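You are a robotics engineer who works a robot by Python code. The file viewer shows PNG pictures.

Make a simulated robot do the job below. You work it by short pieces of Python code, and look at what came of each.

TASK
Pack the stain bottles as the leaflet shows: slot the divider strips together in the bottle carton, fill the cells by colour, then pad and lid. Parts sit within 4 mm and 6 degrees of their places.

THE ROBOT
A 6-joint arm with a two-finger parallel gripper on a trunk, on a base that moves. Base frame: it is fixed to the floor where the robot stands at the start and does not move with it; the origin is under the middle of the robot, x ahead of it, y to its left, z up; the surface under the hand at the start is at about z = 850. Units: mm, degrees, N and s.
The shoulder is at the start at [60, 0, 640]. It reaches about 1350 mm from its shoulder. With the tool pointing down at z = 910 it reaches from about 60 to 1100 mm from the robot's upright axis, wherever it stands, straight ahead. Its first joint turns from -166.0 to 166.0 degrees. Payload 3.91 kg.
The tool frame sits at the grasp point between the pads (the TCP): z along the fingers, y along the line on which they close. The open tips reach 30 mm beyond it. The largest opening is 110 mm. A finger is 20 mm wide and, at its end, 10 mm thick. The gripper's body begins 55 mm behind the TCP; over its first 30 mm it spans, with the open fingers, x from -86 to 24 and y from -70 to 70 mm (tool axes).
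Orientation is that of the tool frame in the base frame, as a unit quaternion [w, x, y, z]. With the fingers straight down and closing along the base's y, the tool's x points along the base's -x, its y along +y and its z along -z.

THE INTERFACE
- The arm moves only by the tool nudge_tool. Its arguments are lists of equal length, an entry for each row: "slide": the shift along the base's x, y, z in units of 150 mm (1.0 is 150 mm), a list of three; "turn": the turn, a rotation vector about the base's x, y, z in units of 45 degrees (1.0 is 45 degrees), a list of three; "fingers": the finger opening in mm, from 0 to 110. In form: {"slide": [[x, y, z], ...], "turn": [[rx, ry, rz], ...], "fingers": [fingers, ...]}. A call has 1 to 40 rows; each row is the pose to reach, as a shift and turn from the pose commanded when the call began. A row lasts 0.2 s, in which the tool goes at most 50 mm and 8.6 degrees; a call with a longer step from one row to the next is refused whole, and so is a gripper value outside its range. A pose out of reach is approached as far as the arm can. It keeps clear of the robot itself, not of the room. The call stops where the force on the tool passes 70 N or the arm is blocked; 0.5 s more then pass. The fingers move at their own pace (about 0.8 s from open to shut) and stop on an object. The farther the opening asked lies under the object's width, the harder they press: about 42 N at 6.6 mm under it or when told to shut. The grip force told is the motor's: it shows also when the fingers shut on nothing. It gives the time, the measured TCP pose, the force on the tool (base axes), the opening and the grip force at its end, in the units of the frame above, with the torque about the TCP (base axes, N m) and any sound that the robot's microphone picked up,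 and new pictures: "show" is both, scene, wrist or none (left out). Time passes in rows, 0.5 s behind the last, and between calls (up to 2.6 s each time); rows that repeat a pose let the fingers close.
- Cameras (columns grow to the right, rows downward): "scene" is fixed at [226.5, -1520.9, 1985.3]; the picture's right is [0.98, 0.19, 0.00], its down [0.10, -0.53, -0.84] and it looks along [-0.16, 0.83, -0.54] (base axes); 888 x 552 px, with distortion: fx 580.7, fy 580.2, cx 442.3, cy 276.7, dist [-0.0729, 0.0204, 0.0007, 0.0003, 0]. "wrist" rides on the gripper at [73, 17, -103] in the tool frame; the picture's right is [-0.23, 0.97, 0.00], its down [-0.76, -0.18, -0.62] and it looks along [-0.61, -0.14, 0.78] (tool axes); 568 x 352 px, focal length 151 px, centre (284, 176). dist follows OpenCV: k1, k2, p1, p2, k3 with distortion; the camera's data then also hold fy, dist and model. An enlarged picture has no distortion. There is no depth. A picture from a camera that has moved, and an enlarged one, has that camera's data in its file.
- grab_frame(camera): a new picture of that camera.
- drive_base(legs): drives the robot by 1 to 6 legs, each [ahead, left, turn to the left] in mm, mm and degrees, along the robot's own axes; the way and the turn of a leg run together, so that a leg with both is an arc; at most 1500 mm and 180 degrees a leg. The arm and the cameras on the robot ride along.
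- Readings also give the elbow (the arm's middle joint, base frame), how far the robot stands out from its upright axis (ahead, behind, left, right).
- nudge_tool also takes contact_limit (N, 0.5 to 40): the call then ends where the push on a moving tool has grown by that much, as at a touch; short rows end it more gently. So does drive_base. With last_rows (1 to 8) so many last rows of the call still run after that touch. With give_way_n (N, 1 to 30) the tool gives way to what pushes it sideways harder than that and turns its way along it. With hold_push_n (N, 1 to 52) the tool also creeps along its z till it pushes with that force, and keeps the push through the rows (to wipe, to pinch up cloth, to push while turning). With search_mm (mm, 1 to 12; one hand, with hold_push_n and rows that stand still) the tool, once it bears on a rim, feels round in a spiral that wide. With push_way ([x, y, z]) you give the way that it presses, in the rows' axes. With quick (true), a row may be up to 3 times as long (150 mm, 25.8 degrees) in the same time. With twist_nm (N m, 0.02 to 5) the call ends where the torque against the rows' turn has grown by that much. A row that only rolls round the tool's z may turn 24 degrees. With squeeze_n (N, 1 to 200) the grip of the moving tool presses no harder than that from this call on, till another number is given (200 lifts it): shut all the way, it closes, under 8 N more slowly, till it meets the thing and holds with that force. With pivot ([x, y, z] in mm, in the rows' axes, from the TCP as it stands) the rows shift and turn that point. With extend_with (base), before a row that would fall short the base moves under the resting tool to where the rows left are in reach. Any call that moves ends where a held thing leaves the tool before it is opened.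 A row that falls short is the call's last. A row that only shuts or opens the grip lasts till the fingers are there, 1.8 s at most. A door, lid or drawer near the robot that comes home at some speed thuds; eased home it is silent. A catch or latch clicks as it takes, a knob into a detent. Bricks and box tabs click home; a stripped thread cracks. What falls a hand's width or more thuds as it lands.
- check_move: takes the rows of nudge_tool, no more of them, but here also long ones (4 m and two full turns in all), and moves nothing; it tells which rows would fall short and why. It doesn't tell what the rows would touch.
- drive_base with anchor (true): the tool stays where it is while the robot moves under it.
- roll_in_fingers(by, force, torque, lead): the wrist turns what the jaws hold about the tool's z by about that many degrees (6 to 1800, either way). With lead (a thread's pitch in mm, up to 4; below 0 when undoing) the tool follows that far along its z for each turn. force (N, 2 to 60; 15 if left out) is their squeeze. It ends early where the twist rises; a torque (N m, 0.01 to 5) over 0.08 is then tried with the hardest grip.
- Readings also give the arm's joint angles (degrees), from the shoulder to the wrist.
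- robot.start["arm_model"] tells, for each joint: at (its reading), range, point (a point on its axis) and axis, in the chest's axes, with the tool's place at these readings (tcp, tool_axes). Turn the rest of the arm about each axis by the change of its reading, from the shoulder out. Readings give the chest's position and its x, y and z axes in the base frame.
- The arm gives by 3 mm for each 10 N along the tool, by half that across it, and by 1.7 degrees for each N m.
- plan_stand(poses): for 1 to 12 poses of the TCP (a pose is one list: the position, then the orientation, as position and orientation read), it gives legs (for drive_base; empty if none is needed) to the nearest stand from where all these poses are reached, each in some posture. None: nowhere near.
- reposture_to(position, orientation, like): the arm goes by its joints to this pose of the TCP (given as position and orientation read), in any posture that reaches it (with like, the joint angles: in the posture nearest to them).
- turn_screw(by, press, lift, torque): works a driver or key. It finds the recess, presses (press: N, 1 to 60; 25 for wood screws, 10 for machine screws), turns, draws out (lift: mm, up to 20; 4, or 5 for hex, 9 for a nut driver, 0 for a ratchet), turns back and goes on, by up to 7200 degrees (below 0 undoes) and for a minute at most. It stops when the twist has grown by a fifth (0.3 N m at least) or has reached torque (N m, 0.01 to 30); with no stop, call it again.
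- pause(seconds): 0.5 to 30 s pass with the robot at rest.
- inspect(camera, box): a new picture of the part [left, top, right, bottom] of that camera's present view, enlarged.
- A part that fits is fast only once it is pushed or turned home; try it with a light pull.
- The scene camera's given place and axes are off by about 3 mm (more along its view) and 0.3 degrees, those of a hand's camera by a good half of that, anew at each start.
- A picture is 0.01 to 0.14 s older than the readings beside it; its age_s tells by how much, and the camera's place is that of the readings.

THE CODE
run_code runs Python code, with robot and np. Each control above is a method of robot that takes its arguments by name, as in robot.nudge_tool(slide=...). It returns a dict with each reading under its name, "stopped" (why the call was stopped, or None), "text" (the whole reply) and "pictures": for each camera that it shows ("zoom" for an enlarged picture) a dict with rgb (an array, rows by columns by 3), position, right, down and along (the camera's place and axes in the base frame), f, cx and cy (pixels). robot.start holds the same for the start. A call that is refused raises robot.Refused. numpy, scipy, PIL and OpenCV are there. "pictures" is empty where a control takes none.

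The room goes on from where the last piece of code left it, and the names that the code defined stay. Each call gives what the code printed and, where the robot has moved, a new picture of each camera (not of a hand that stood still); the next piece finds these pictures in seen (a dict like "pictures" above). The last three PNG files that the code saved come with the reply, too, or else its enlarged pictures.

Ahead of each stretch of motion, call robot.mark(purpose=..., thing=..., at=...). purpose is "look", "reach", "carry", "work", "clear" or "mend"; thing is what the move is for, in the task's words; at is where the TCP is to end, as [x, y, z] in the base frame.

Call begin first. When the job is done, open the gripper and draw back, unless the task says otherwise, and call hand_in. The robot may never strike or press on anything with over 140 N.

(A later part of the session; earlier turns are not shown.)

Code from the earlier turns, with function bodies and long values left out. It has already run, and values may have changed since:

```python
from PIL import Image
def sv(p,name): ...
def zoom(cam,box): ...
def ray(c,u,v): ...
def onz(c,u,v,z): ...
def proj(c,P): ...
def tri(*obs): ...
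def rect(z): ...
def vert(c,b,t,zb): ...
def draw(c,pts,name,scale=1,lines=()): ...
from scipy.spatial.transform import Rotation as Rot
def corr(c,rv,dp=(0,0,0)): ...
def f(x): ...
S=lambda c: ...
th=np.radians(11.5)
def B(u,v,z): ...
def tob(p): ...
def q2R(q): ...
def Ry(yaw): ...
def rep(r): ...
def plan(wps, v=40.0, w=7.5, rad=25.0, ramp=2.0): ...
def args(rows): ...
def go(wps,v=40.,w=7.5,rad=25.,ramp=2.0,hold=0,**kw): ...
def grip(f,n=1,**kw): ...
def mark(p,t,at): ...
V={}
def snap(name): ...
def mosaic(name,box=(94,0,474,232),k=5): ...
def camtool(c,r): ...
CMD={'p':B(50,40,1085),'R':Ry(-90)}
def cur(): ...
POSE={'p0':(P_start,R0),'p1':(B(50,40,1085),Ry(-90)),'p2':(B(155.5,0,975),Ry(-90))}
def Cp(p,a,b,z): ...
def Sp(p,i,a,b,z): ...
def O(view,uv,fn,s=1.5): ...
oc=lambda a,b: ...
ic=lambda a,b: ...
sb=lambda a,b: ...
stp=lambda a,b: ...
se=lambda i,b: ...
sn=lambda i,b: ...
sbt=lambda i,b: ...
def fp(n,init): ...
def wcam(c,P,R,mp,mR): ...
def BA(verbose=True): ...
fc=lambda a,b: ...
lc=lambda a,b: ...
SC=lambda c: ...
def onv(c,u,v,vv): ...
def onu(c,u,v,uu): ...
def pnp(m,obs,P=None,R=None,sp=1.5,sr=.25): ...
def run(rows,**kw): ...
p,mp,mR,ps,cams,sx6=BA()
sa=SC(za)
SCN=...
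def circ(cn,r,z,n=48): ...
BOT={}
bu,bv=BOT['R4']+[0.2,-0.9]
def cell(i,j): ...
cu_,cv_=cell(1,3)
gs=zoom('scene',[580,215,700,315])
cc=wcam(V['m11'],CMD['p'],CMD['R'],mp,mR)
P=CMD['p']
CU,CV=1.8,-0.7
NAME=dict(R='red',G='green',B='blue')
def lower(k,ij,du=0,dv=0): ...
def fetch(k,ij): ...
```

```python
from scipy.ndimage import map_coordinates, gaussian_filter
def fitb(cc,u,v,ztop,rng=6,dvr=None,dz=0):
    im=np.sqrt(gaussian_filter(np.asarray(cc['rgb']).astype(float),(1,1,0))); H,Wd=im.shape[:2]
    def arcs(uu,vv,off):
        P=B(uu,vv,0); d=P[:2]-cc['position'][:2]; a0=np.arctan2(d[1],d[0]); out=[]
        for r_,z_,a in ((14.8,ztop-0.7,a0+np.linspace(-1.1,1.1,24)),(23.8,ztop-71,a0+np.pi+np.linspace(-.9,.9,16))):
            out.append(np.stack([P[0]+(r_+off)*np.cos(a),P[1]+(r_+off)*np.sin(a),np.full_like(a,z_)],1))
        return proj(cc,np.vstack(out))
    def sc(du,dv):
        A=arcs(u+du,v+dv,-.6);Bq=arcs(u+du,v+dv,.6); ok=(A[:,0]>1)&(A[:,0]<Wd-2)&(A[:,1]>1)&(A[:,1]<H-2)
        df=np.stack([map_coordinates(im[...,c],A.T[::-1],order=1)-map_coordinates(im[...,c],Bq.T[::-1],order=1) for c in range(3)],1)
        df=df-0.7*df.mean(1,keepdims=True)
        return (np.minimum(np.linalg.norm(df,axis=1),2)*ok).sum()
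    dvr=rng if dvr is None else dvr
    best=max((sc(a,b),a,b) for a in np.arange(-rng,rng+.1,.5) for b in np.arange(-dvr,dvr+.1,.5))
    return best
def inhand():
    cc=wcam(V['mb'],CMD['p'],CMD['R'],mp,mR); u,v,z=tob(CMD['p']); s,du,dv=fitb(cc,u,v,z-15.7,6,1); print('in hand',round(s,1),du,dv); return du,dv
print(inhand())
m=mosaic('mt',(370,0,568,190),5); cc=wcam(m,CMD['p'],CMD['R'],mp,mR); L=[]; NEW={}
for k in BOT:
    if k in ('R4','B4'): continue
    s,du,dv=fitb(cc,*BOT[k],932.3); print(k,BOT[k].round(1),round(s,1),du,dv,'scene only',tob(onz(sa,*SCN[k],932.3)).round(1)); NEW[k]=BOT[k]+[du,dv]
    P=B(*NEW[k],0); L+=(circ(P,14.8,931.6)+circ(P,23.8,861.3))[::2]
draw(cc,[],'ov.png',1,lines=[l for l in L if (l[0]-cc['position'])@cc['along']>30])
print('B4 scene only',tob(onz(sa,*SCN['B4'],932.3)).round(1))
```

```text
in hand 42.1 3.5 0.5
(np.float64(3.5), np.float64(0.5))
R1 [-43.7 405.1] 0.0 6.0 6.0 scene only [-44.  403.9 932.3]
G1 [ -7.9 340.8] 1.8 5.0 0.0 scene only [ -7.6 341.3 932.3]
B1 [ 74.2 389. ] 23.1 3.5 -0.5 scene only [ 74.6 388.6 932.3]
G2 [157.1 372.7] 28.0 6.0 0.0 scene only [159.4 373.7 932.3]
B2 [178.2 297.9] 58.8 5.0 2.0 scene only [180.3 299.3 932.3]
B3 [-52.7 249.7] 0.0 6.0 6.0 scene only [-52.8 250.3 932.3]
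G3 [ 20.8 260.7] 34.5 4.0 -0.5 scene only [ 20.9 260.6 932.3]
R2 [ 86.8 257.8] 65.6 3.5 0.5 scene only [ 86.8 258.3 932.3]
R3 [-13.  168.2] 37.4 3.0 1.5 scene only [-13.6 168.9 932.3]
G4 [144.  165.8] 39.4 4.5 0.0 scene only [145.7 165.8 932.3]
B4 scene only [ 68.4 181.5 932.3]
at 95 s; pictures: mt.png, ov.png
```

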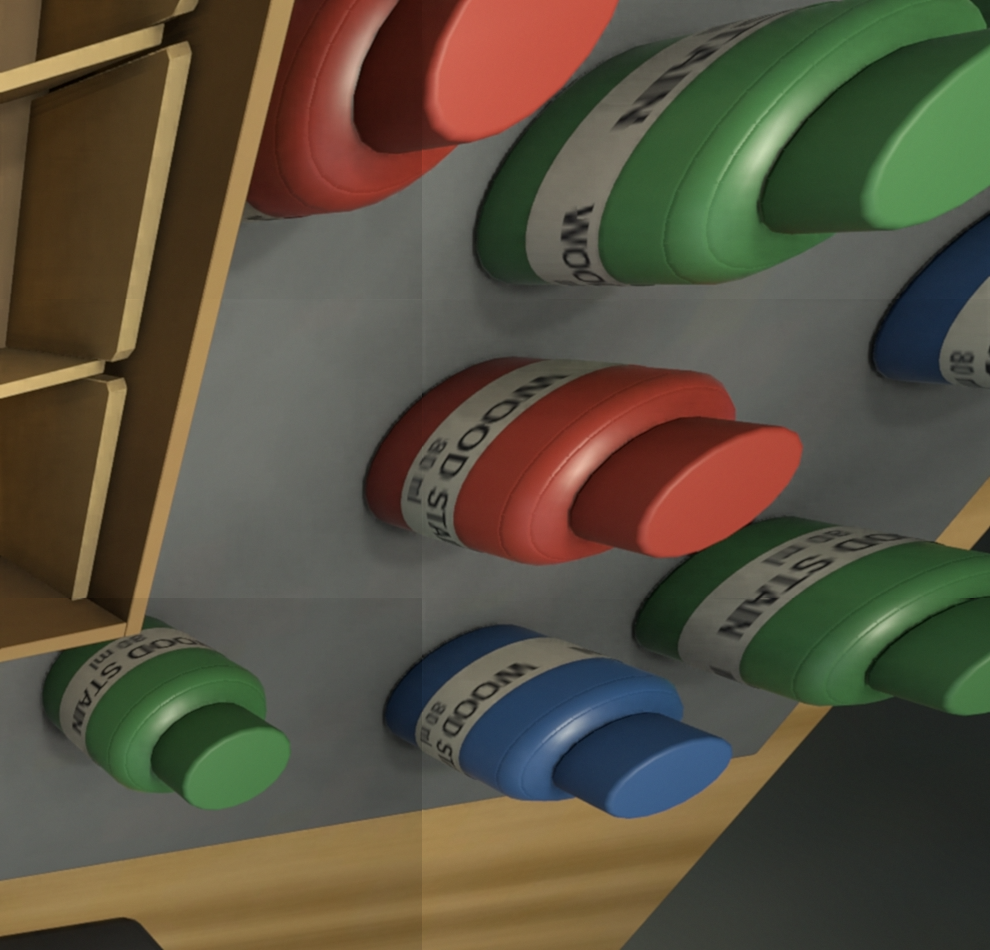

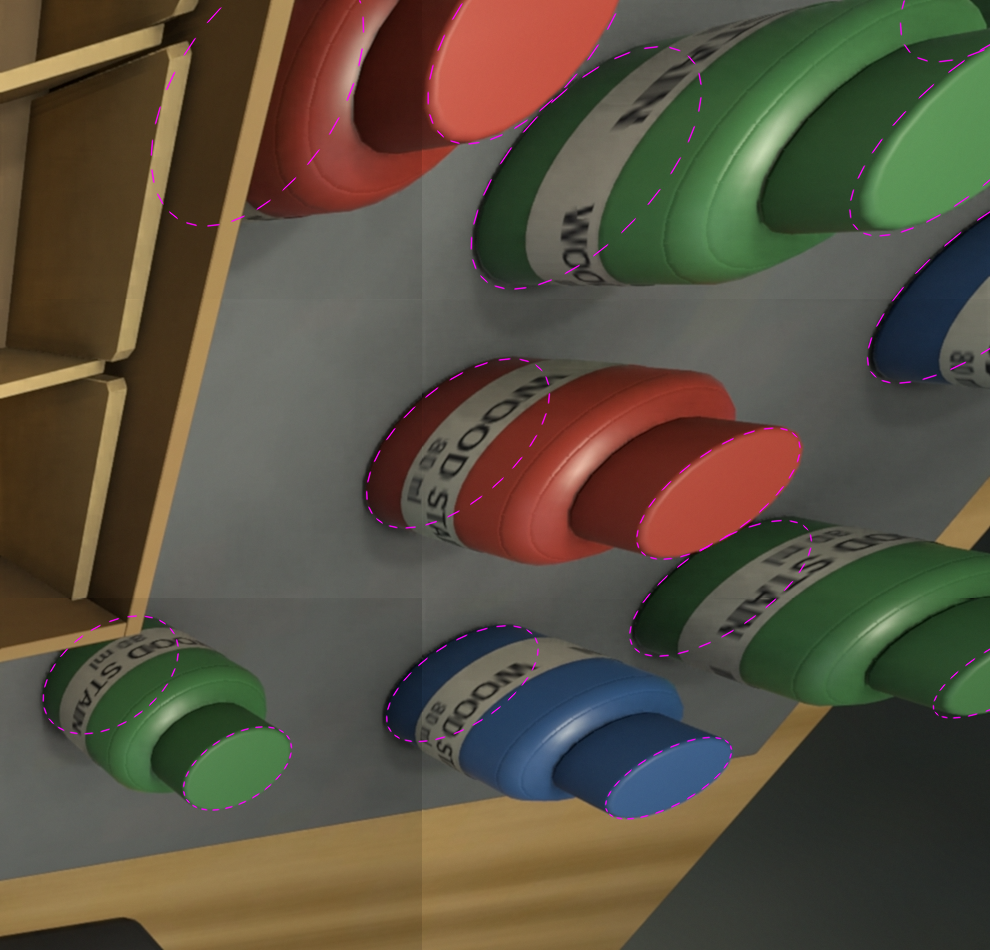

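```python
for k in SCN: BOT[k]=tob(onz(sa,*SCN[k],932.3))[:2]+[2.2,1.0]
if lower('B4',(1,2),du=-3.0): fetch('B2',(1,1)); ih=inhand()
```

```text
t 99.3 uvz [ 53.21 -28.89 953.1 ] ypr [ 0.09  0.13 -0.1 ] F [ 0.3 -0.8 -1.5] M [-0.02 -0.06  0.  ] gap 28.6 grip 41.5 stop None []
   cmd [ 55.2  -28.85 951.3 ]
t 99.9 uvz [ 53.21 -28.38 952.8 ] ypr [ 0.09  0.24 -0.09] F [-0.  -0.5  0. ] M [-0.   -0.02  0.01] gap 35.7 grip 0.1 stop None []
   cmd [ 55.2  -28.85 951.3 ]
t 103.1 uvz [181.7  300.71 949.  ] ypr [0.09 0.11 0.01] F [-0.6 -0.4  0.4] M [-0.01  0.02  0.02] gap 46.5 grip 0.1 stop None []
   cmd [182.54 299.63 948.  ]
t 103.6 uvz [181.84 300.38 949.1 ] ypr [0.09 0.23 0.02] F [ 1.   0.2 -1. ] M [ 0.03 -0.02  0.  ] gap 28.6 grip 30.2 stop None []
   cmd [182.54 299.63 948.  ]
t 106.5 uvz [  56.56   29.72 1039.4 ] ypr [ 0.09  0.24 -0.09] F [-0.2  0.  -0.8] M [-0.03  0.05 -0.01] gap 28.5 grip 41.3 stop None []
   cmd [  58.2    27.85 1036.  ]
in hand 46.9 0.5 0.0
at 107 s; pictures: scene, wrist, mb.png
```

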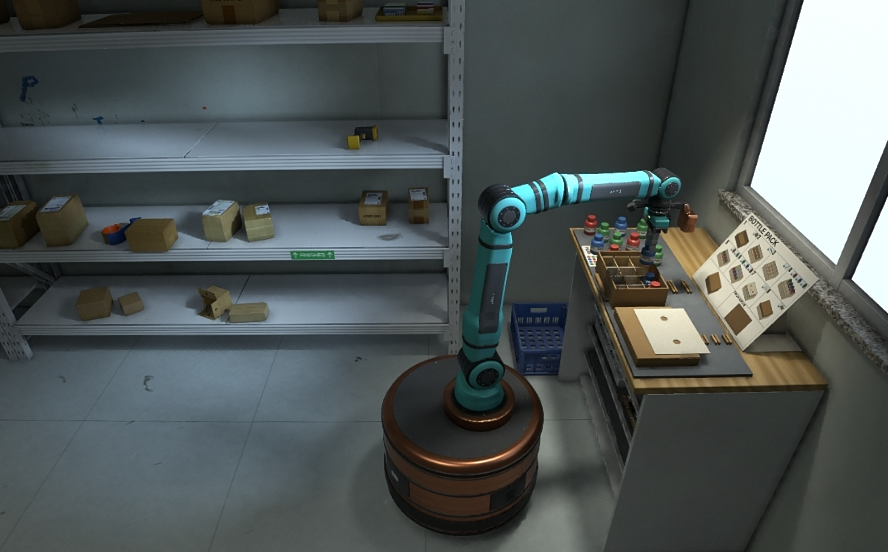

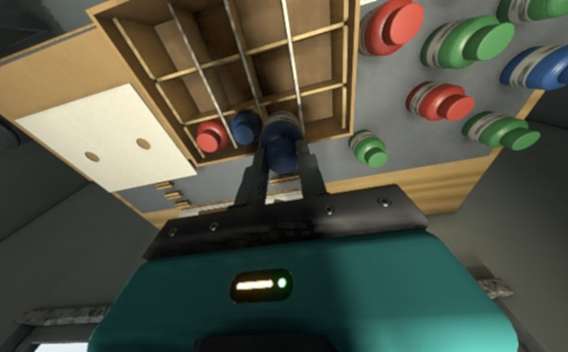

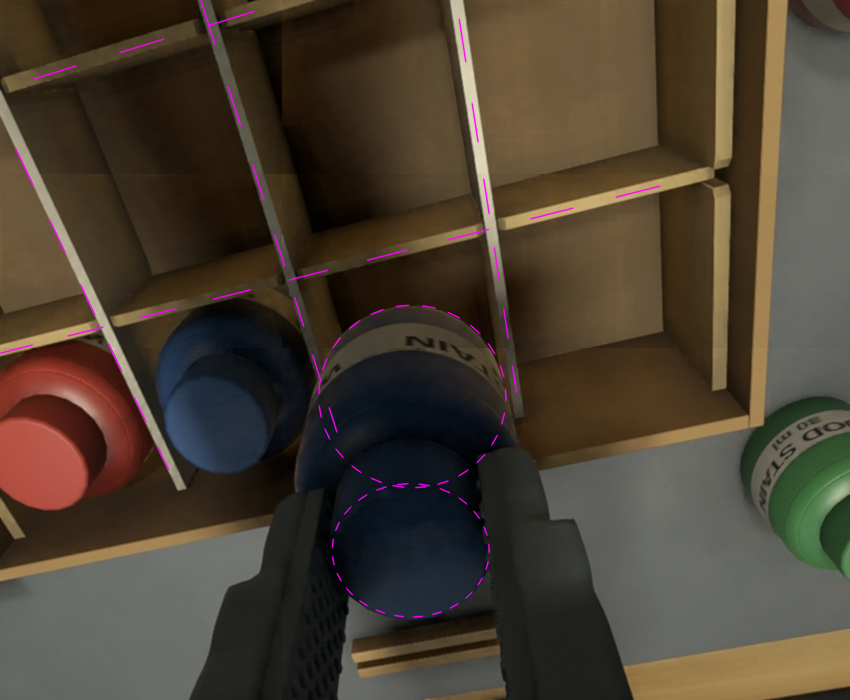

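```python
def lower(k,ij,du=0,dv=0):
    u,v=cell(*ij); u+=du; v+=dv
    r=go([(B(u,v,1032),None,22),(B(u,v,950.3),None,22)],v=5,rad=2,ramp=1,contact_limit=5)
    ok=CMD['p'][2]<955
    if ok:
        mark('clear',NAME[k[0]]+' stain bottle',B(u,v,1000)); grip(36)
    return ok
def chain(cur_,nxt):
    global ih
    for k,ij in nxt:
        if not lower(*cur_,du=-np.clip(ih[0]-0.3,-4,4)): print('not seated',cur_); return
        fetch(k,ij); ih=inhand(); cur_=(k,ij)
        if abs(ih[0])>4: print('check'); return
chain(('B2',(1,1)),[('G4',(1,0)),('G3',(0,0))])
```

```text
t 110.7 uvz [ 56.24  27.13 952.9 ] ypr [0.09 0.23 0.02] F [ 1.1 -0.3 -1.2] M [ 0.03 -0.01  0.01] gap 28.5 grip 41.4 stop None []
   cmd [ 58.    27.85 950.3 ]
t 111.3 uvz [ 56.75  28.15 951.  ] ypr [ 0.09  0.35 -0.08] F [-0.7  0.6  0.1] M [0.05 0.01 0.  ] gap 35.6 grip 0.0 stop None []
   cmd [ 58.    27.85 950.3 ]
t 113.8 uvz [145.74 167.1  948.7 ] ypr [ 0.09  0.24 -0.09] F [-1.   0.5 -0.2] M [ 0.01 -0.    0.02] gap 46.2 grip 0.1 stop None []
   cmd [147.93 166.1  948.  ]
t 114.4 uvz [145.92 166.96 948.9 ] ypr [0.09 0.23 0.02] F [0.2 0.6 0.2] M [0.08 0.   0.  ] gap 28.6 grip 28.0 stop None []
   cmd [147.93 166.1  948.  ]
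t 116.6 uvz [  57.39   83.94 1039.6 ] ypr [ 0.09  0.35 -0.08] F [-0.1  0.8 -1. ] M [-0.01 -0.01  0.02] gap 28.3 grip 41.9 stop None []
   cmd [  58.2   84.5 1036. ]
in hand 48.2 0.0 0.0
t 121.1 uvz [ 55.84  84.87 954.5 ] ypr [ 0.21  0.37 -0.19] F [-1.1 -0.1 -1. ] M [ 0.04 -0.03  0.02] gap 28.3 grip 41.0 stop stopped in row 19: the force on the tool changed by as much as was asked; the commanded pose now lies on the row's line, as far along as the tool got []
   cmd [ 58.5   84.5  952.99]
t 121.7 uvz [ 57.39  85.47 954.7 ] ypr [ 0.09 -0.22 -0.14] F [0.2 0.5 1. ] M [-0.01  0.03  0.  ] gap 35.2 grip 0.1 stop None []
   cmd [ 58.5   84.5  952.99]
t 124.7 uvz [ 20.75 259.98 949.1 ] ypr [ 0.09 -0.1  -0.13] F [-0.4  0.6  0. ] M [0.01 0.03 0.02] gap 46.5 grip 0.1 stop None []
   cmd [ 23.08 260.9  948.  ]
t 125.2 uvz [ 20.85 260.47 949.3 ] ypr [ 0.09  0.14 -0.22] F [-0.2 -0.1  1.5] M [-0.06  0.03  0.02] gap 28.6 grip 30.5 stop None []
   cmd [ 23.08 260.9  948.  ]
t 127.6 uvz [  -0.05   85.53 1037.4 ] ypr [ 0.09  0.25 -0.2 ] F [-1.   0.2 -0.4] M [ 0.01  0.02 -0.02] gap 28.5 grip 41.9 stop None []
   cmd [   1.8   84.5 1036. ]
in hand 47.2 2.0 0.0
at 128 s; pictures: scene, wrist, mb.png
```

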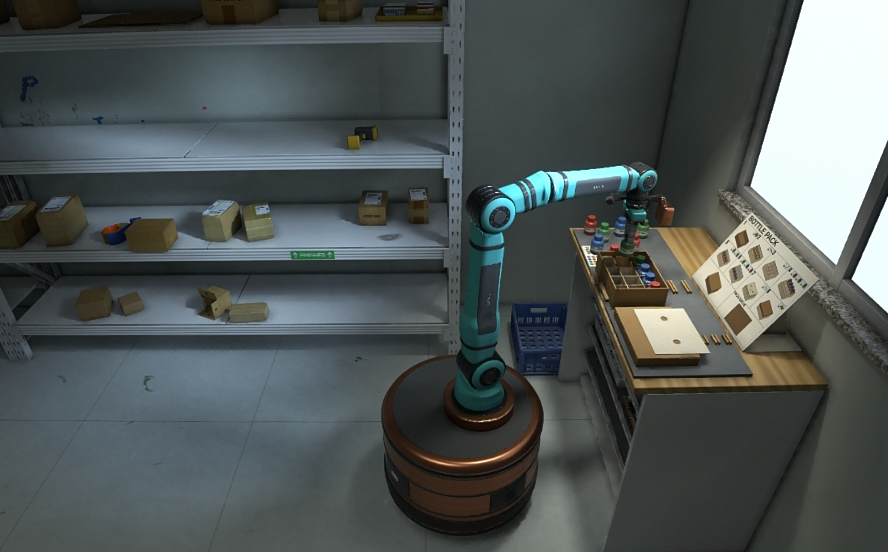

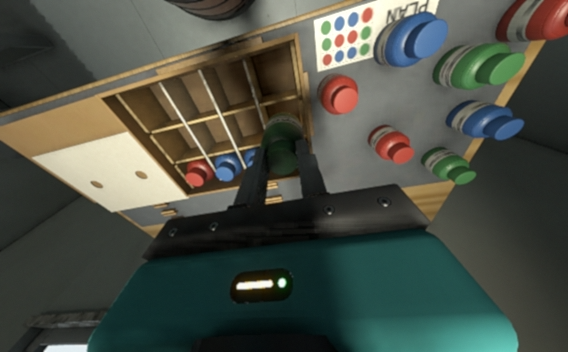

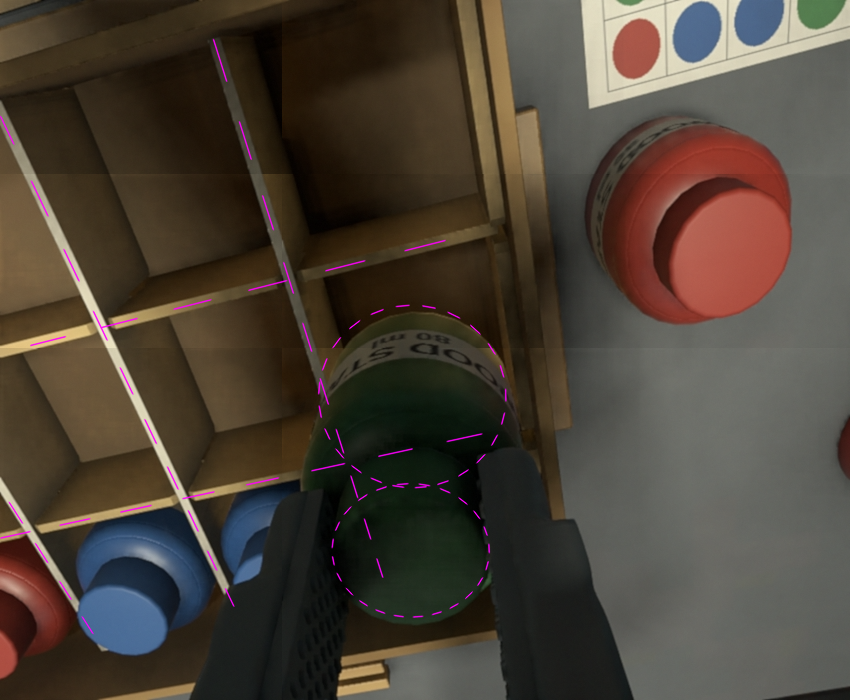

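```python
def lower(k,ij,du=0,dv=0):
    u,v=cell(*ij); u+=du; v+=dv
    r=go([(B(u,v,1032),None,22),(B(u,v,951.2),None,22)],v=5,rad=2,ramp=1,contact_limit=6)
    ok=CMD['p'][2]<955
    if ok:
        mark('clear',NAME[k[0]]+' stain bottle',B(u,v,1000)); grip(36)
    return ok
for k in ('R3','B3','R1','G1'): BOT[k]=BOT[k]+[1.0,0]
chain(('G3',(0,0)),[('R3',(0,1)),('R2',(0,2)),('G2',(0,3))])
```

```text
t 131.8 uvz [ -0.05  84.   953.5 ] ypr [ 0.09  0.26 -0.32] F [ 0.1 -0.3  1.7] M [-0.05 -0.03  0.  ] gap 28.5 grip 41.7 stop None []
   cmd [  0.1  84.5 951.2]
t 132.5 uvz [ -1.58  85.53 951.  ] ypr [0.09 0.23 0.02] F [ 0.1 -0.8 -0.9] M [-0.02 -0.05 -0.01] gap 35.7 grip 0.0 stop None []
   cmd [  0.1  84.5 951.2]
t 134.4 uvz [-12.03 168.58 949.7 ] ypr [ 0.09  0.24 -0.09] F [0.3 0.6 0.2] M [-0.03 -0.05  0.02] gap 45.4 grip 0.1 stop None []
   cmd [-10.39 169.2  948.  ]
t 135.0 uvz [-11.87 168.86 949.6 ] ypr [-0.02  0.24 -0.09] F [-0.1 -1.4  0.2] M [-0.12  0.02 -0.02] gap 29.0 grip 29.9 stop None []
   cmd [-10.39 169.2  948.  ]
t 137.2 uvz [   0.82   28.61 1039.2 ] ypr [ 0.09  0.01 -0.11] F [ 0.5 -0.3 -1.6] M [-0.05  0.    0.  ] gap 28.3 grip 41.2 stop None []
   cmd [   1.8    27.85 1036.  ]
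in hand 42.0 -0.5 0.0
t 141.2 uvz [  2.59  28.76 953.9 ] ypr [-0.02  0.01 -0.11] F [-0.2 -0.4  0. ] M [-0.01 -0.03 -0.01] gap 28.3 grip 40.7 stop None []
   cmd [  2.6   27.85 951.2 ]
t 141.8 uvz [  2.65  29.06 953.5 ] ypr [-0.02  0.01 -0.11] F [ 0.4  0.  -0.5] M [-0.01 -0.03 -0.05] gap 35.6 grip 0.0 stop None []
   cmd [  2.6   27.85 951.2 ]
t 144.7 uvz [ 86.52 259.25 950.1 ] ypr [-0.02 -0.01  0.11] F [ 0.1 -0.4  0.7] M [0.01 0.03 0.  ] gap 45.5 grip 0.0 stop None []
   cmd [ 89.05 258.63 948.  ]
t 145.2 uvz [ 86.68 259.53 949.7 ] ypr [-0.02  0.13 -0.1 ] F [-0.7 -1.8  1.3] M [-0.05  0.    0.02] gap 28.9 grip 30.2 stop None []
   cmd [ 89.05 258.63 948.  ]
t 148.1 uvz [   2.43  -29.17 1038.7 ] ypr [-0.02  0.24 -0.09] F [ 1.1  1.2 -0.8] M [0.   0.02 0.03] gap 28.4 grip 41.4 stop None []
   cmd [   1.8   -28.85 1036.  ]
in hand 46.8 0.0 0.0
t 152.2 uvz [ -1.05 -28.26 953.7 ] ypr [-0.02  0.14 -0.22] F [ 0.3 -1.3  2.5] M [-0.05 -0.02 -0.02] gap 28.4 grip 41.3 stop None []
   cmd [  2.1  -28.85 951.2 ]
t 153.0 uvz [  0.75 -27.91 953.7 ] ypr [-0.02  0.24 -0.09] F [-0.5 -0.2 -0.2] M [ 0.   -0.03 -0.01] gap 35.5 grip 0.1 stop None []
   cmd [  2.1  -28.85 951.2 ]
t 156.6 uvz [159.31 373.23 948.6 ] ypr [ 0.09  0.15 -0.33] F [ 0.5  0.2 -0.8] M [0.02 0.02 0.01] gap 46.7 grip 0.0 stop None []
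   cmd [161.57 374.05 948.  ]
t 157.1 uvz [159.42 372.8  948.4 ] ypr [0.09 0.2  0.25] F [-0.3  0.7  1.1] M [-0.06 -0.05 -0.04] gap 28.6 grip 30.6 stop None []
   cmd [161.57 374.05 948.  ]
t 161.0 uvz [   0.23  -85.66 1037.9 ] ypr [0.09 0.1  0.13] F [ 0.5 -0.3 -2.3] M [ 0.    0.01 -0.01] gap 28.7 grip 41.9 stop None []
   cmd [   1.8  -85.5 1036. ]
in hand 53.5 1.0 -0.5
at 161 s; pictures: scene, wrist, mb.png
```

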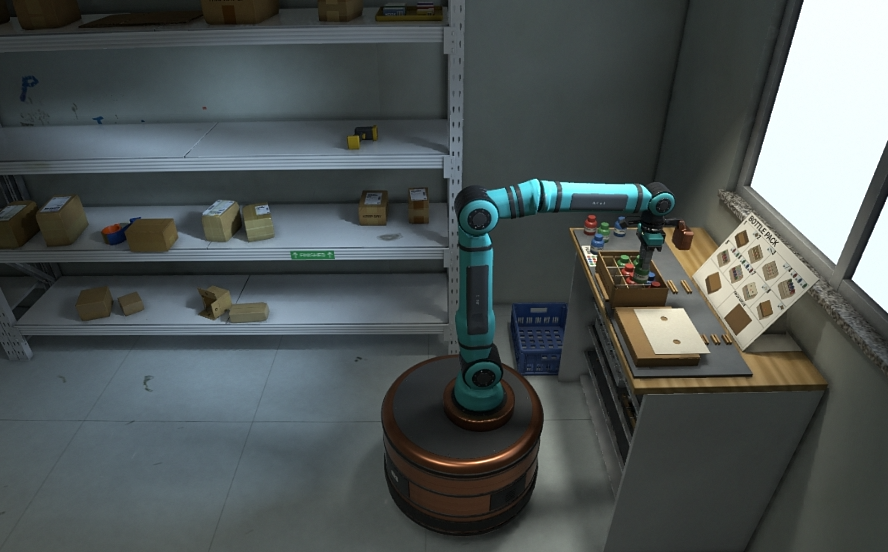

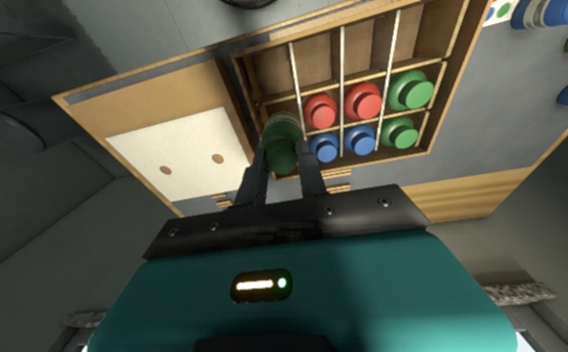

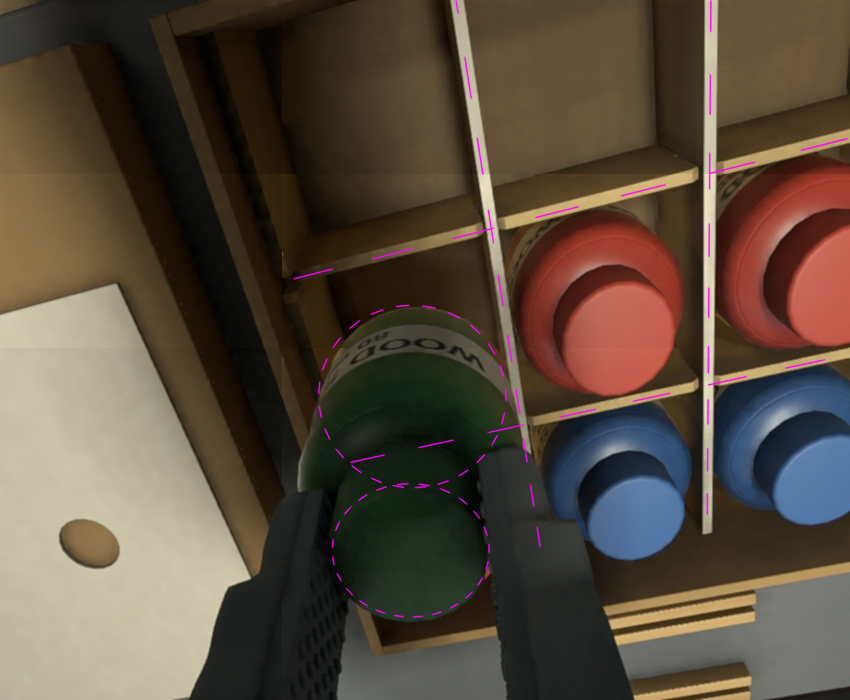

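```python
m=mosaic('mp1',(40,30,280,225),5); POSE['pp1']=(CMD['p'].copy(),CMD['R'])
chain(('G2',(0,3)),[('R1',(-1,0)),('B3',(-1,1)),('B1',(-1,2)),('G1',(-1,3))])
m=mosaic('mp2',(30,50,290,240),5); POSE['pp2']=(CMD['p'].copy(),CMD['R'])
```

```text
t 165.0 uvz [ -1.21 -85.68 954.4 ] ypr [-0.02  0.1   0.13] F [-0.7 -0.2 -0.5] M [0.02 0.03 0.03] gap 28.7 grip 41.3 stop None []
   cmd [  1.1 -85.5 951.2]
t 165.6 uvz [ -1.24 -85.37 954.5 ] ypr [-0.02  0.1   0.13] F [-0.6  2.3  0.9] M [ 0.05 -0.02 -0.01] gap 35.5 grip 0.0 stop None []
   cmd [  1.1 -85.5 951.2]
t 169.4 uvz [-42.58 406.14 949.4 ] ypr [ 0.09  0.05 -0.46] F [-1.3 -0.  -0.3] M [ 0.02 -0.    0.02] gap 46.3 grip 0.1 stop None []
   cmd [-40.81 404.22 948.  ]
t 170.0 uvz [-42.43 405.91 949.2 ] ypr [ 0.09 -0.01  0.11] F [0.1 0.5 1.8] M [-0.01  0.   -0.01] gap 29.1 grip 30.1 stop None []
   cmd [-40.81 404.22 948.  ]
t 173.0 uvz [ -54.68   82.86 1037.5 ] ypr [0.09 0.   0.  ] F [-0.3  0.6 -1.3] M [-0.01 -0.03 -0.03] gap 29.0 grip 41.5 stop None []
   cmd [ -54.6   84.5 1036. ]
in hand 42.7 -0.5 -0.5
t 177.1 uvz [-56.57  85.09 952.5 ] ypr [ 0.09 -0.01  0.11] F [-0.  -0.2 -1.7] M [-0.   -0.02  0.05] gap 29.0 grip 40.7 stop None []
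   cmd [-53.8  84.5 951.2]
t 177.8 uvz [-55.49  84.87 952.8 ] ypr [0.09 0.11 0.01] F [-0.3 -0.  -0.7] M [0.02 0.01 0.  ] gap 35.7 grip 0.0 stop None []
   cmd [-53.8  84.5 951.2]
t 180.3 uvz [-52.07 252.65 948.9 ] ypr [ 0.21  0.25 -0.2 ] F [-0.2 -0.1  0.2] M [ 0.01 -0.   -0.01] gap 46.2 grip 0.1 stop None []
   cmd [-49.55 250.57 948.  ]
t 180.9 uvz [-52.13 252.36 949.2 ] ypr [ 0.21 -0.11 -0.01] F [-0.4  0.9 -0.7] M [ 0.02  0.02 -0.01] gap 28.7 grip 27.8 stop None []
   cmd [-49.55 250.57 948.  ]
t 183.4 uvz [ -54.94   27.91 1038.  ] ypr [0.21 0.   0.  ] F [-0.4  0.1 -0.5] M [-0.02 -0.01 -0.01] gap 28.6 grip 41.4 stop None []
   cmd [ -54.6    27.85 1036.  ]
in hand 62.5 -1.5 -0.5
t 187.7 uvz [-53.8   27.48 954.1 ] ypr [ 0.21 -0.11 -0.01] F [ 0.3 -0.1 -0.3] M [0.01 0.01 0.  ] gap 28.6 grip 41.5 stop None []
   cmd [-52.8   27.85 951.2 ]
t 188.2 uvz [-55.25  28.89 953.7 ] ypr [ 0.21  0.01 -0.11] F [0.3 0.5 0.1] M [ 0.01 -0.02  0.  ] gap 35.8 grip 0.2 stop None []
   cmd [-52.8   27.85 951.2 ]
t 191.6 uvz [ 74.76 389.52 948.2 ] ypr [ 0.32  0.04 -0.34] F [ 0.8  0.4 -0.5] M [-0.    0.03 -0.01] gap 47.2 grip 0.0 stop None []
   cmd [ 76.84 388.88 948.  ]
t 192.2 uvz [ 74.78 389.1  948.4 ] ypr [0.32 0.32 0.26] F [-0.6  1.2  0.1] M [-0.06  0.01 -0.03] gap 28.8 grip 27.8 stop None []
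   cmd [ 76.84 388.88 948.  ]
t 195.8 uvz [ -55.89  -29.96 1036.8 ] ypr [0.32 0.23 0.02] F [-0.5 -0.1 -0.6] M [-0.01  0.02  0.05] gap 28.6 grip 41.4 stop None []
   cmd [ -54.6   -28.85 1036.  ]
in hand 46.0 1.5 -0.5
t 199.8 uvz [-56.58 -29.31 953.3 ] ypr [0.21 0.34 0.04] F [-0.4  0.5 -1.9] M [-0.01 -0.04 -0.03] gap 28.6 grip 41.2 stop None []
   cmd [-55.8  -28.85 951.2 ]
t 200.4 uvz [-58.39 -30.17 952.9 ] ypr [ 0.21 -0.13  0.1 ] F [ 0.5 -1.1  0.2] M [ 0.03  0.   -0.01] gap 35.8 grip 0.0 stop None []
   cmd [-55.8  -28.85 951.2 ]
t 203.8 uvz [ -5.61 341.58 949.4 ] ypr [-0.14  0.01 -0.11] F [-0.3 -0.4 -1.2] M [ 0.02 -0.01  0.02] gap 46.6 grip 0.2 stop None []
   cmd [ -4.44 341.55 948.  ]
t 204.3 uvz [ -5.46 341.34 949.4 ] ypr [-0.14  0.02 -0.23] F [-0.4  0.3 -0.8] M [0.03 0.01 0.02] gap 28.7 grip 29.9 stop None []
   cmd [ -4.44 341.55 948.  ]
t 207.8 uvz [ -55.33  -83.85 1036.6 ] ypr [-0.14  0.14 -0.22] F [-0.6  0.2 -1.7] M [-0.03  0.02  0.01] gap 28.9 grip 41.8 stop None []
   cmd [ -54.6  -85.5 1036. ]
in hand 55.5 -0.5 0.0
at 208 s; pictures: scene, wrist, mp1.png, mb.png, mp2.png
```

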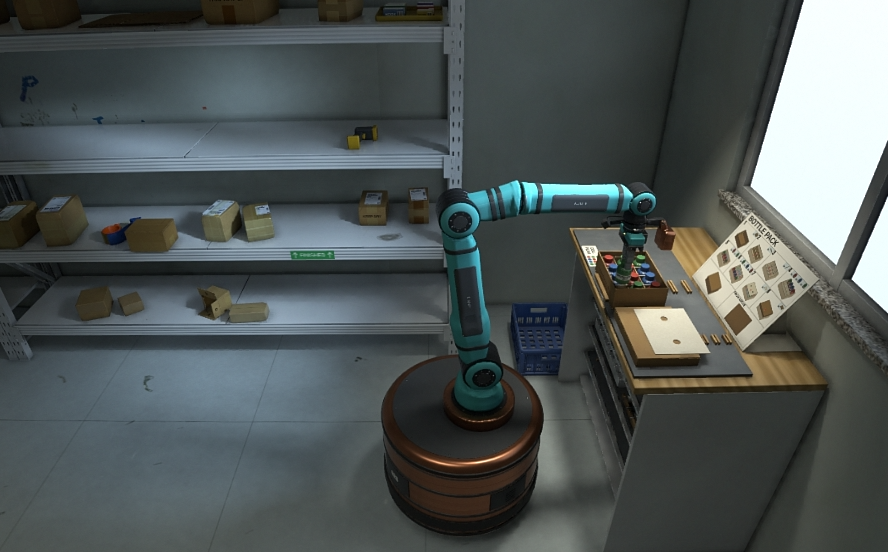

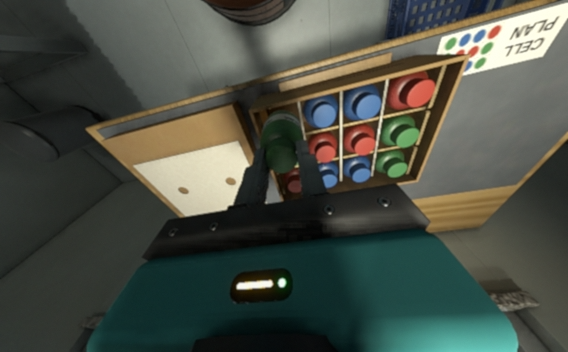

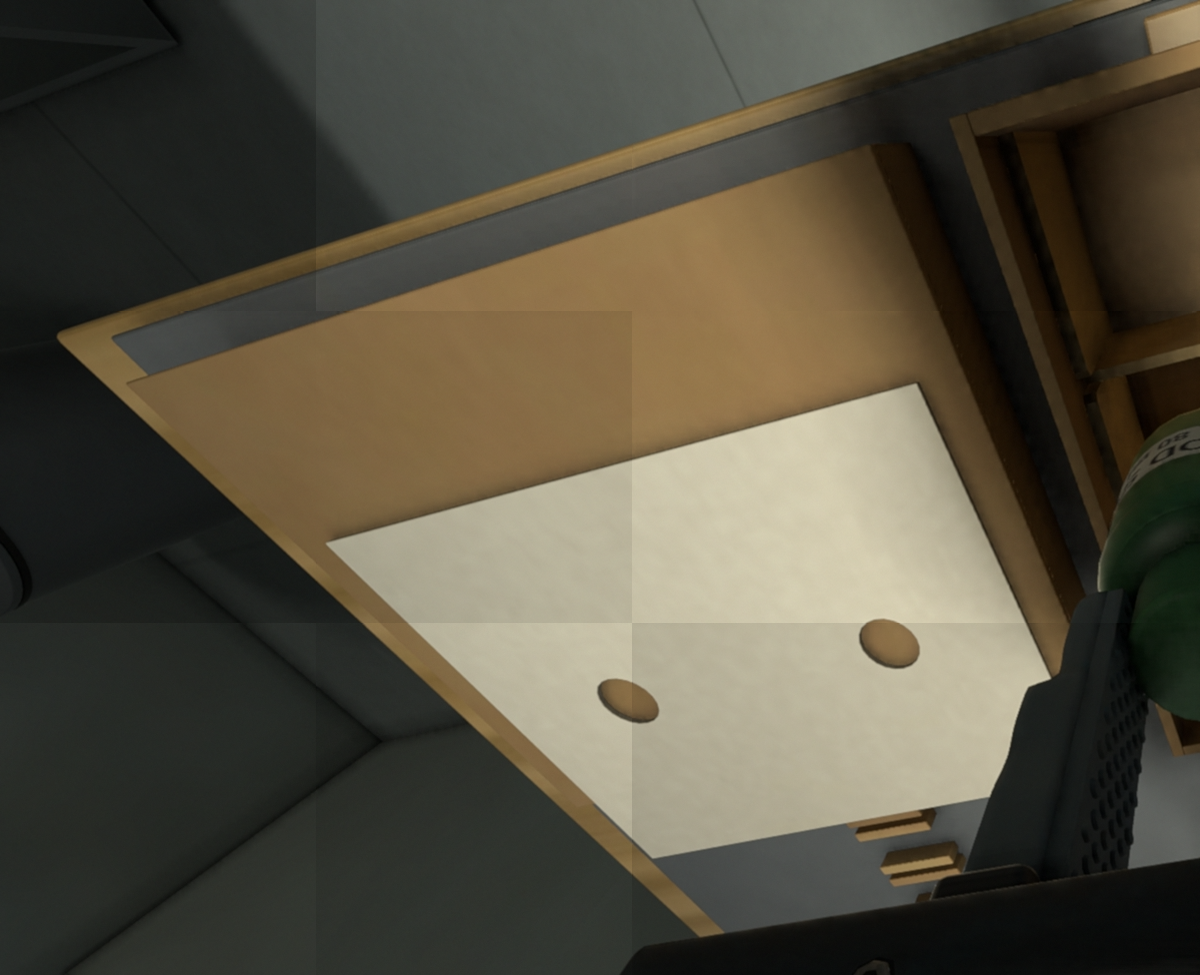

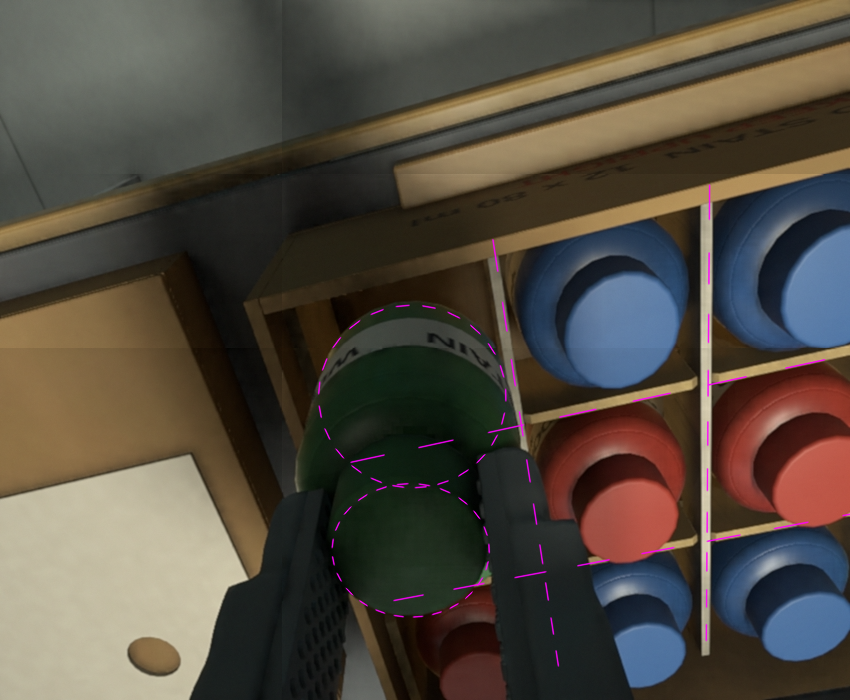

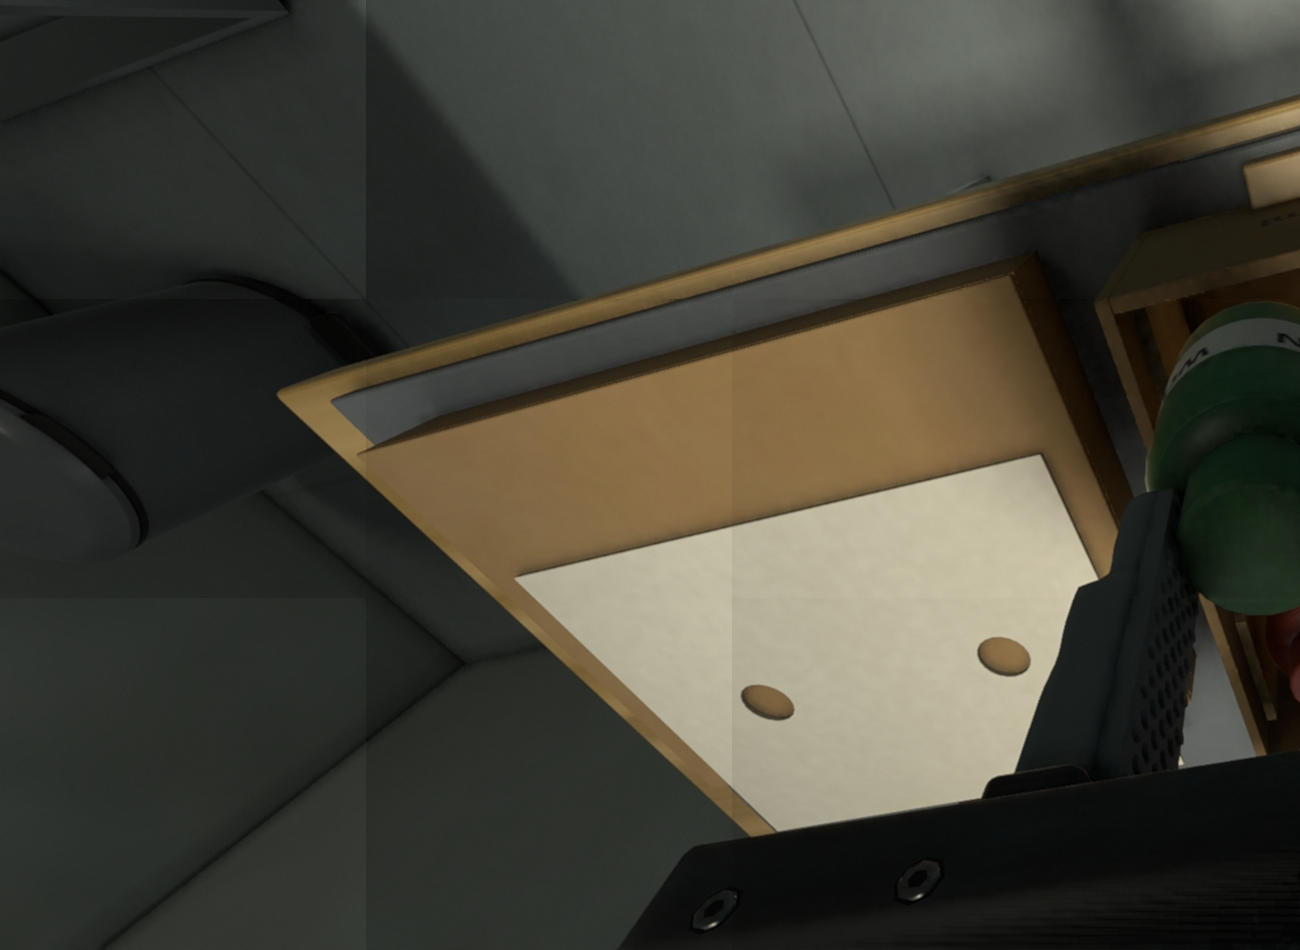

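```python
c1=wcam(V['mp1'],*POSE['pp1'],mp,mR); c2=wcam(V['mp2'],*POSE['pp2'],mp,mR)
for n,cc,uv in [('h1',c1,(889.5,643)),('h2',c1,(628,700)),('h1',c2,(1004,656)),('h2',c2,(768,702)),('p-+',c1,(918,383)),('p--',c1,(326,543)),('p+-',c1,(652,857))]: print(n,tob(onz(cc,*uv,895)).round(1))
for n,cc,uv in [('l-+',c1,(869,146)),('l--',c1,(127,383)),('l-+',c2,(1011,274)),('l--',c2,(358,454))]: print(n,tob(onz(cc,*uv,891.3)).round(1))
for n,cc,uv,zz in [('mat',c1,(112,338),860.5),('mat',c1,(900,99),860.5),('mat',c2,(331,401),860.5),('table',c1,(58,334),850),('table',c1,(900,59),850),('table',c2,(278,391),850),('table',c2,(1200,120),850)]: print(n,tob(onz(cc,*uv,zz)).round(1))
vax=np.array([-np.sin(th),np.cos(th),0]); uax=np.array([np.cos(th),np.sin(th),0])
R45=Rot.from_rotvec(-np.radians(45)*vax)*Ry(0); print(R45.apply([0,0,1]),R45.apply([10,0,30]))
assert lower('G1',(-1,3),du=0.8)
tipoff=R45.apply([10,0,30])
u0,v0,_=tob(CMD['p'])
mark('reach','pad',B(48.3,-276.2,891.5)-tipoff)
r=go([(B(u0,v0,980),Ry(0),36),(B(u0,v0,1015),Ry(0),40),(B(48.3,-276.2,960)-tipoff,R45,103.5),(B(48.3,-276.2,912)-tipoff,R45,103.5)],rad=24,v=38,w=7)
m=mosaic('mq',(150,90,430,215),5); POSE['pq']=(CMD['p'].copy(),CMD['R'])
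z=zoom('scene',[600,280,740,370]); sv(z,'s4.png')
```

```text
h1 [  47.6 -220.3  895. ]
h2 [  48.3 -333.3  895. ]
h1 [  47.8 -221.   895. ]
h2 [  48.8 -333.5  895. ]
p-+ [ -33.4 -167.7  895. ]
p-- [ -31.8 -387.   895. ]
p+- [ 129.5 -385.6  895. ]
l-+ [ -88.  -155.   891.3]
l-- [ -86.5 -402.   891.3]
l-+ [ -88.7 -155.5  891.3]
l-- [ -85.7 -401.8  891.3]
mat [-100.3 -433.6  860.5]
mat [ -97.8 -152.3  860.5]
mat [-100.1 -433.2  860.5]
table [-106.5 -463.9  850. ]
table [-106.8 -151.3  850. ]
table [-106.8 -463.1  850. ]
table [-110.7  -92.7  850. ]
[ 0.6929114   0.14097442 -0.70710678] [ 13.85822807   2.81948837 -28.28427125]
t 211.9 uvz [-55.79 -86.62 953.2 ] ypr [-0.14  0.14 -0.22] F [-0.3  0.7 -0.3] M [-0.01  0.01  0.03] gap 28.9 grip 42.0 stop None []
   cmd [-53.8 -85.5 951.2]
t 212.5 uvz [-55.86 -85.99 952.5 ] ypr [-0.14  0.14 -0.22] F [-0.3  1.7  0.7] M [0.   0.01 0.  ] gap 35.9 grip 0.1 stop None []
   cmd [-53.8 -85.5 951.2]
t 215.5 uvz [  31.56 -276.75  940.9 ] ypr [ -0.08 -44.78   0.01] F [-0.2  0.9  0.1] M [ 0.03 -0.02  0.  ] gap 102.6 grip 0.1 stop None []
   cmd [  34.16 -276.2   940.28]
at 216 s; pictures: scene, wrist, mq.png, s4.png
```

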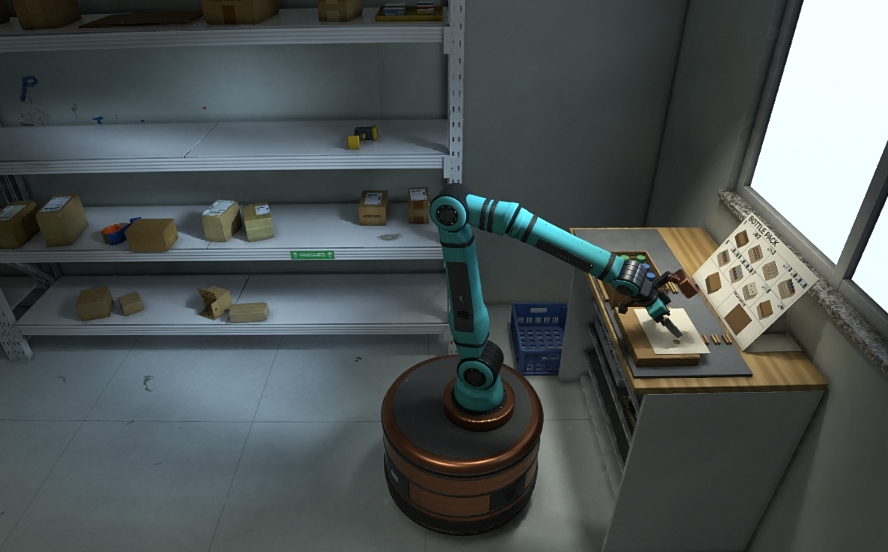

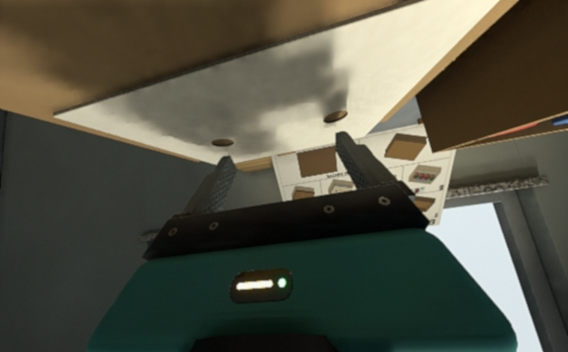

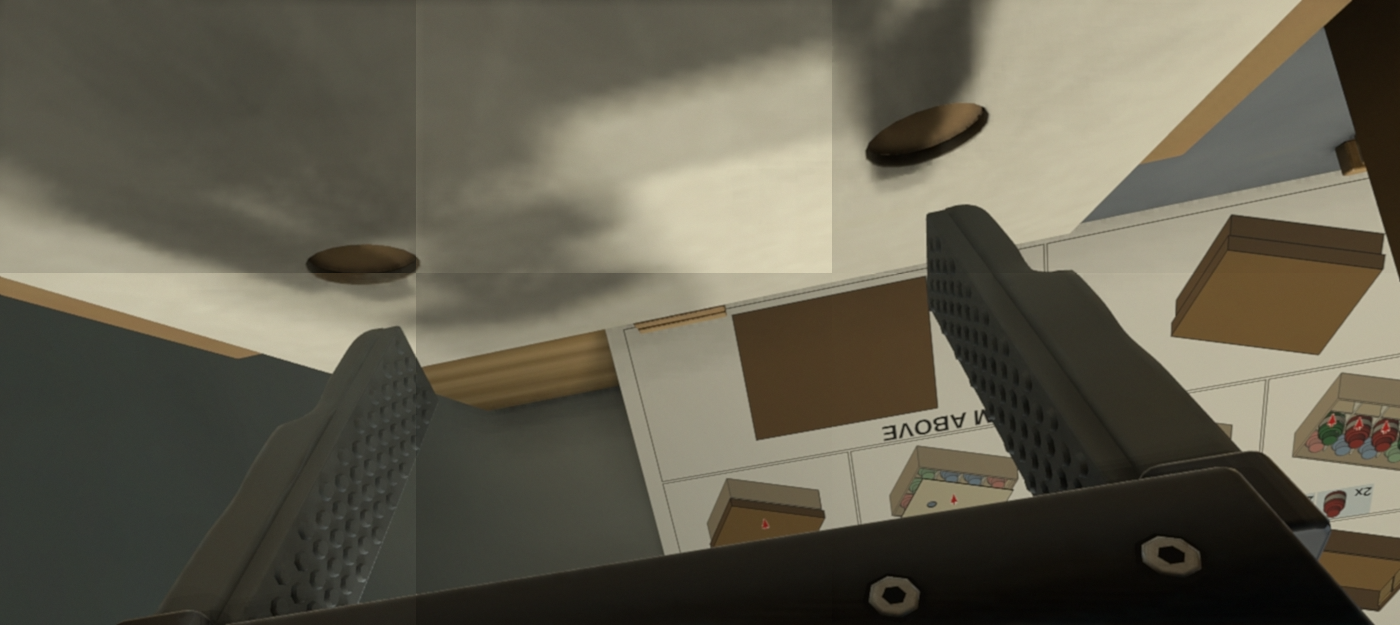

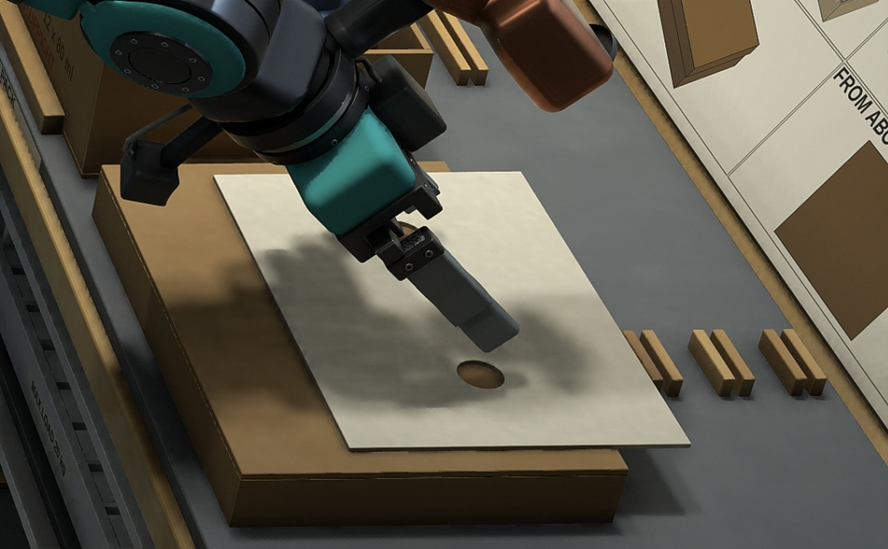

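```python
cq=wcam(V['mq'],*POSE['pq'],mp,mR)
for uv in [(927,134),(363,264)]: print(tob(onu(cq,*uv,48.3)).round(2))
zs=SC(z); h=tob(onz(zs,480.5,374,895)); print(h.round(2)); print(tob(onv(zs,487,352,h[1]-5)).round(2))
z=zoom('scene',[660,320,700,350]); Image.fromarray(np.asarray(z['rgb']).astype(np.uint8)).save('s4.png')
```

```text
[  48.3  -221.75  897.91]
[  48.3  -333.33  898.39]
[  49.45 -333.2   895.  ]
[  46.91 -338.2   912.83]
at 216 s; pictures: s4.png
```

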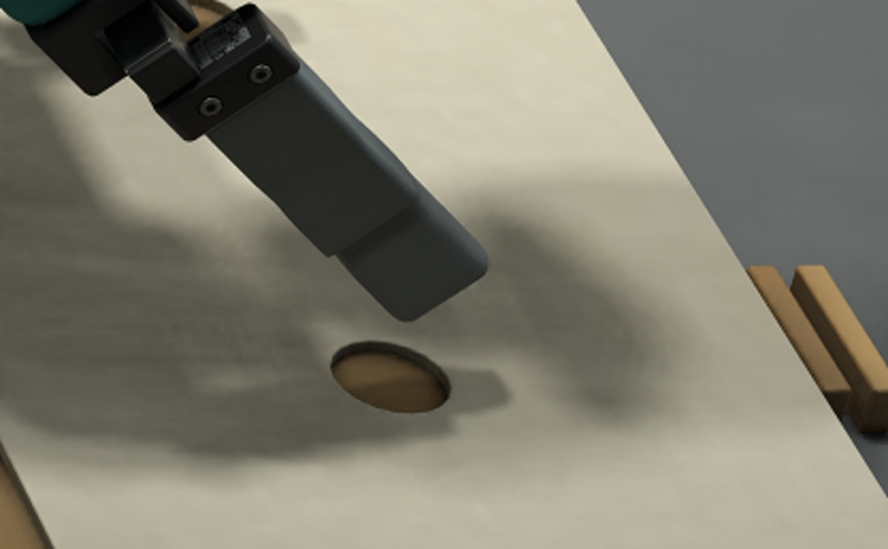

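```python
r=go([(B(50.6,-277.6,902)-tipoff,None,103.5),(B(50.6,-277.6,889)-tipoff,None,103.5)],v=2.5,rad=2,ramp=1,contact_limit=3)
print('corner',tob(CMD['p']+tipoff))
m=mosaic('mq',(190,100,380,180),6)
z=zoom('scene',[660,320,700,350]); Image.fromarray(np.asarray(z['rgb']).astype(np.uint8)).save('s4.png')
```

```text
t 218.1 uvz [  34.87 -278.54  924.7 ] ypr [ -0.05 -45.14  -0.04] F [0.9 0.8 1.1] M [-0.02 -0.04  0.01] gap 102.6 grip 0.1 stop stopped in row 11: the force on the tool changed by as much as was asked; the commanded pose now lies on the row's line, as far along as the tool got []
   cmd [  36.46 -277.6   923.21]
corner [  50.6        -277.6         894.92080677]
at 218 s; pictures: scene, wrist, mq.png, s4.png
```

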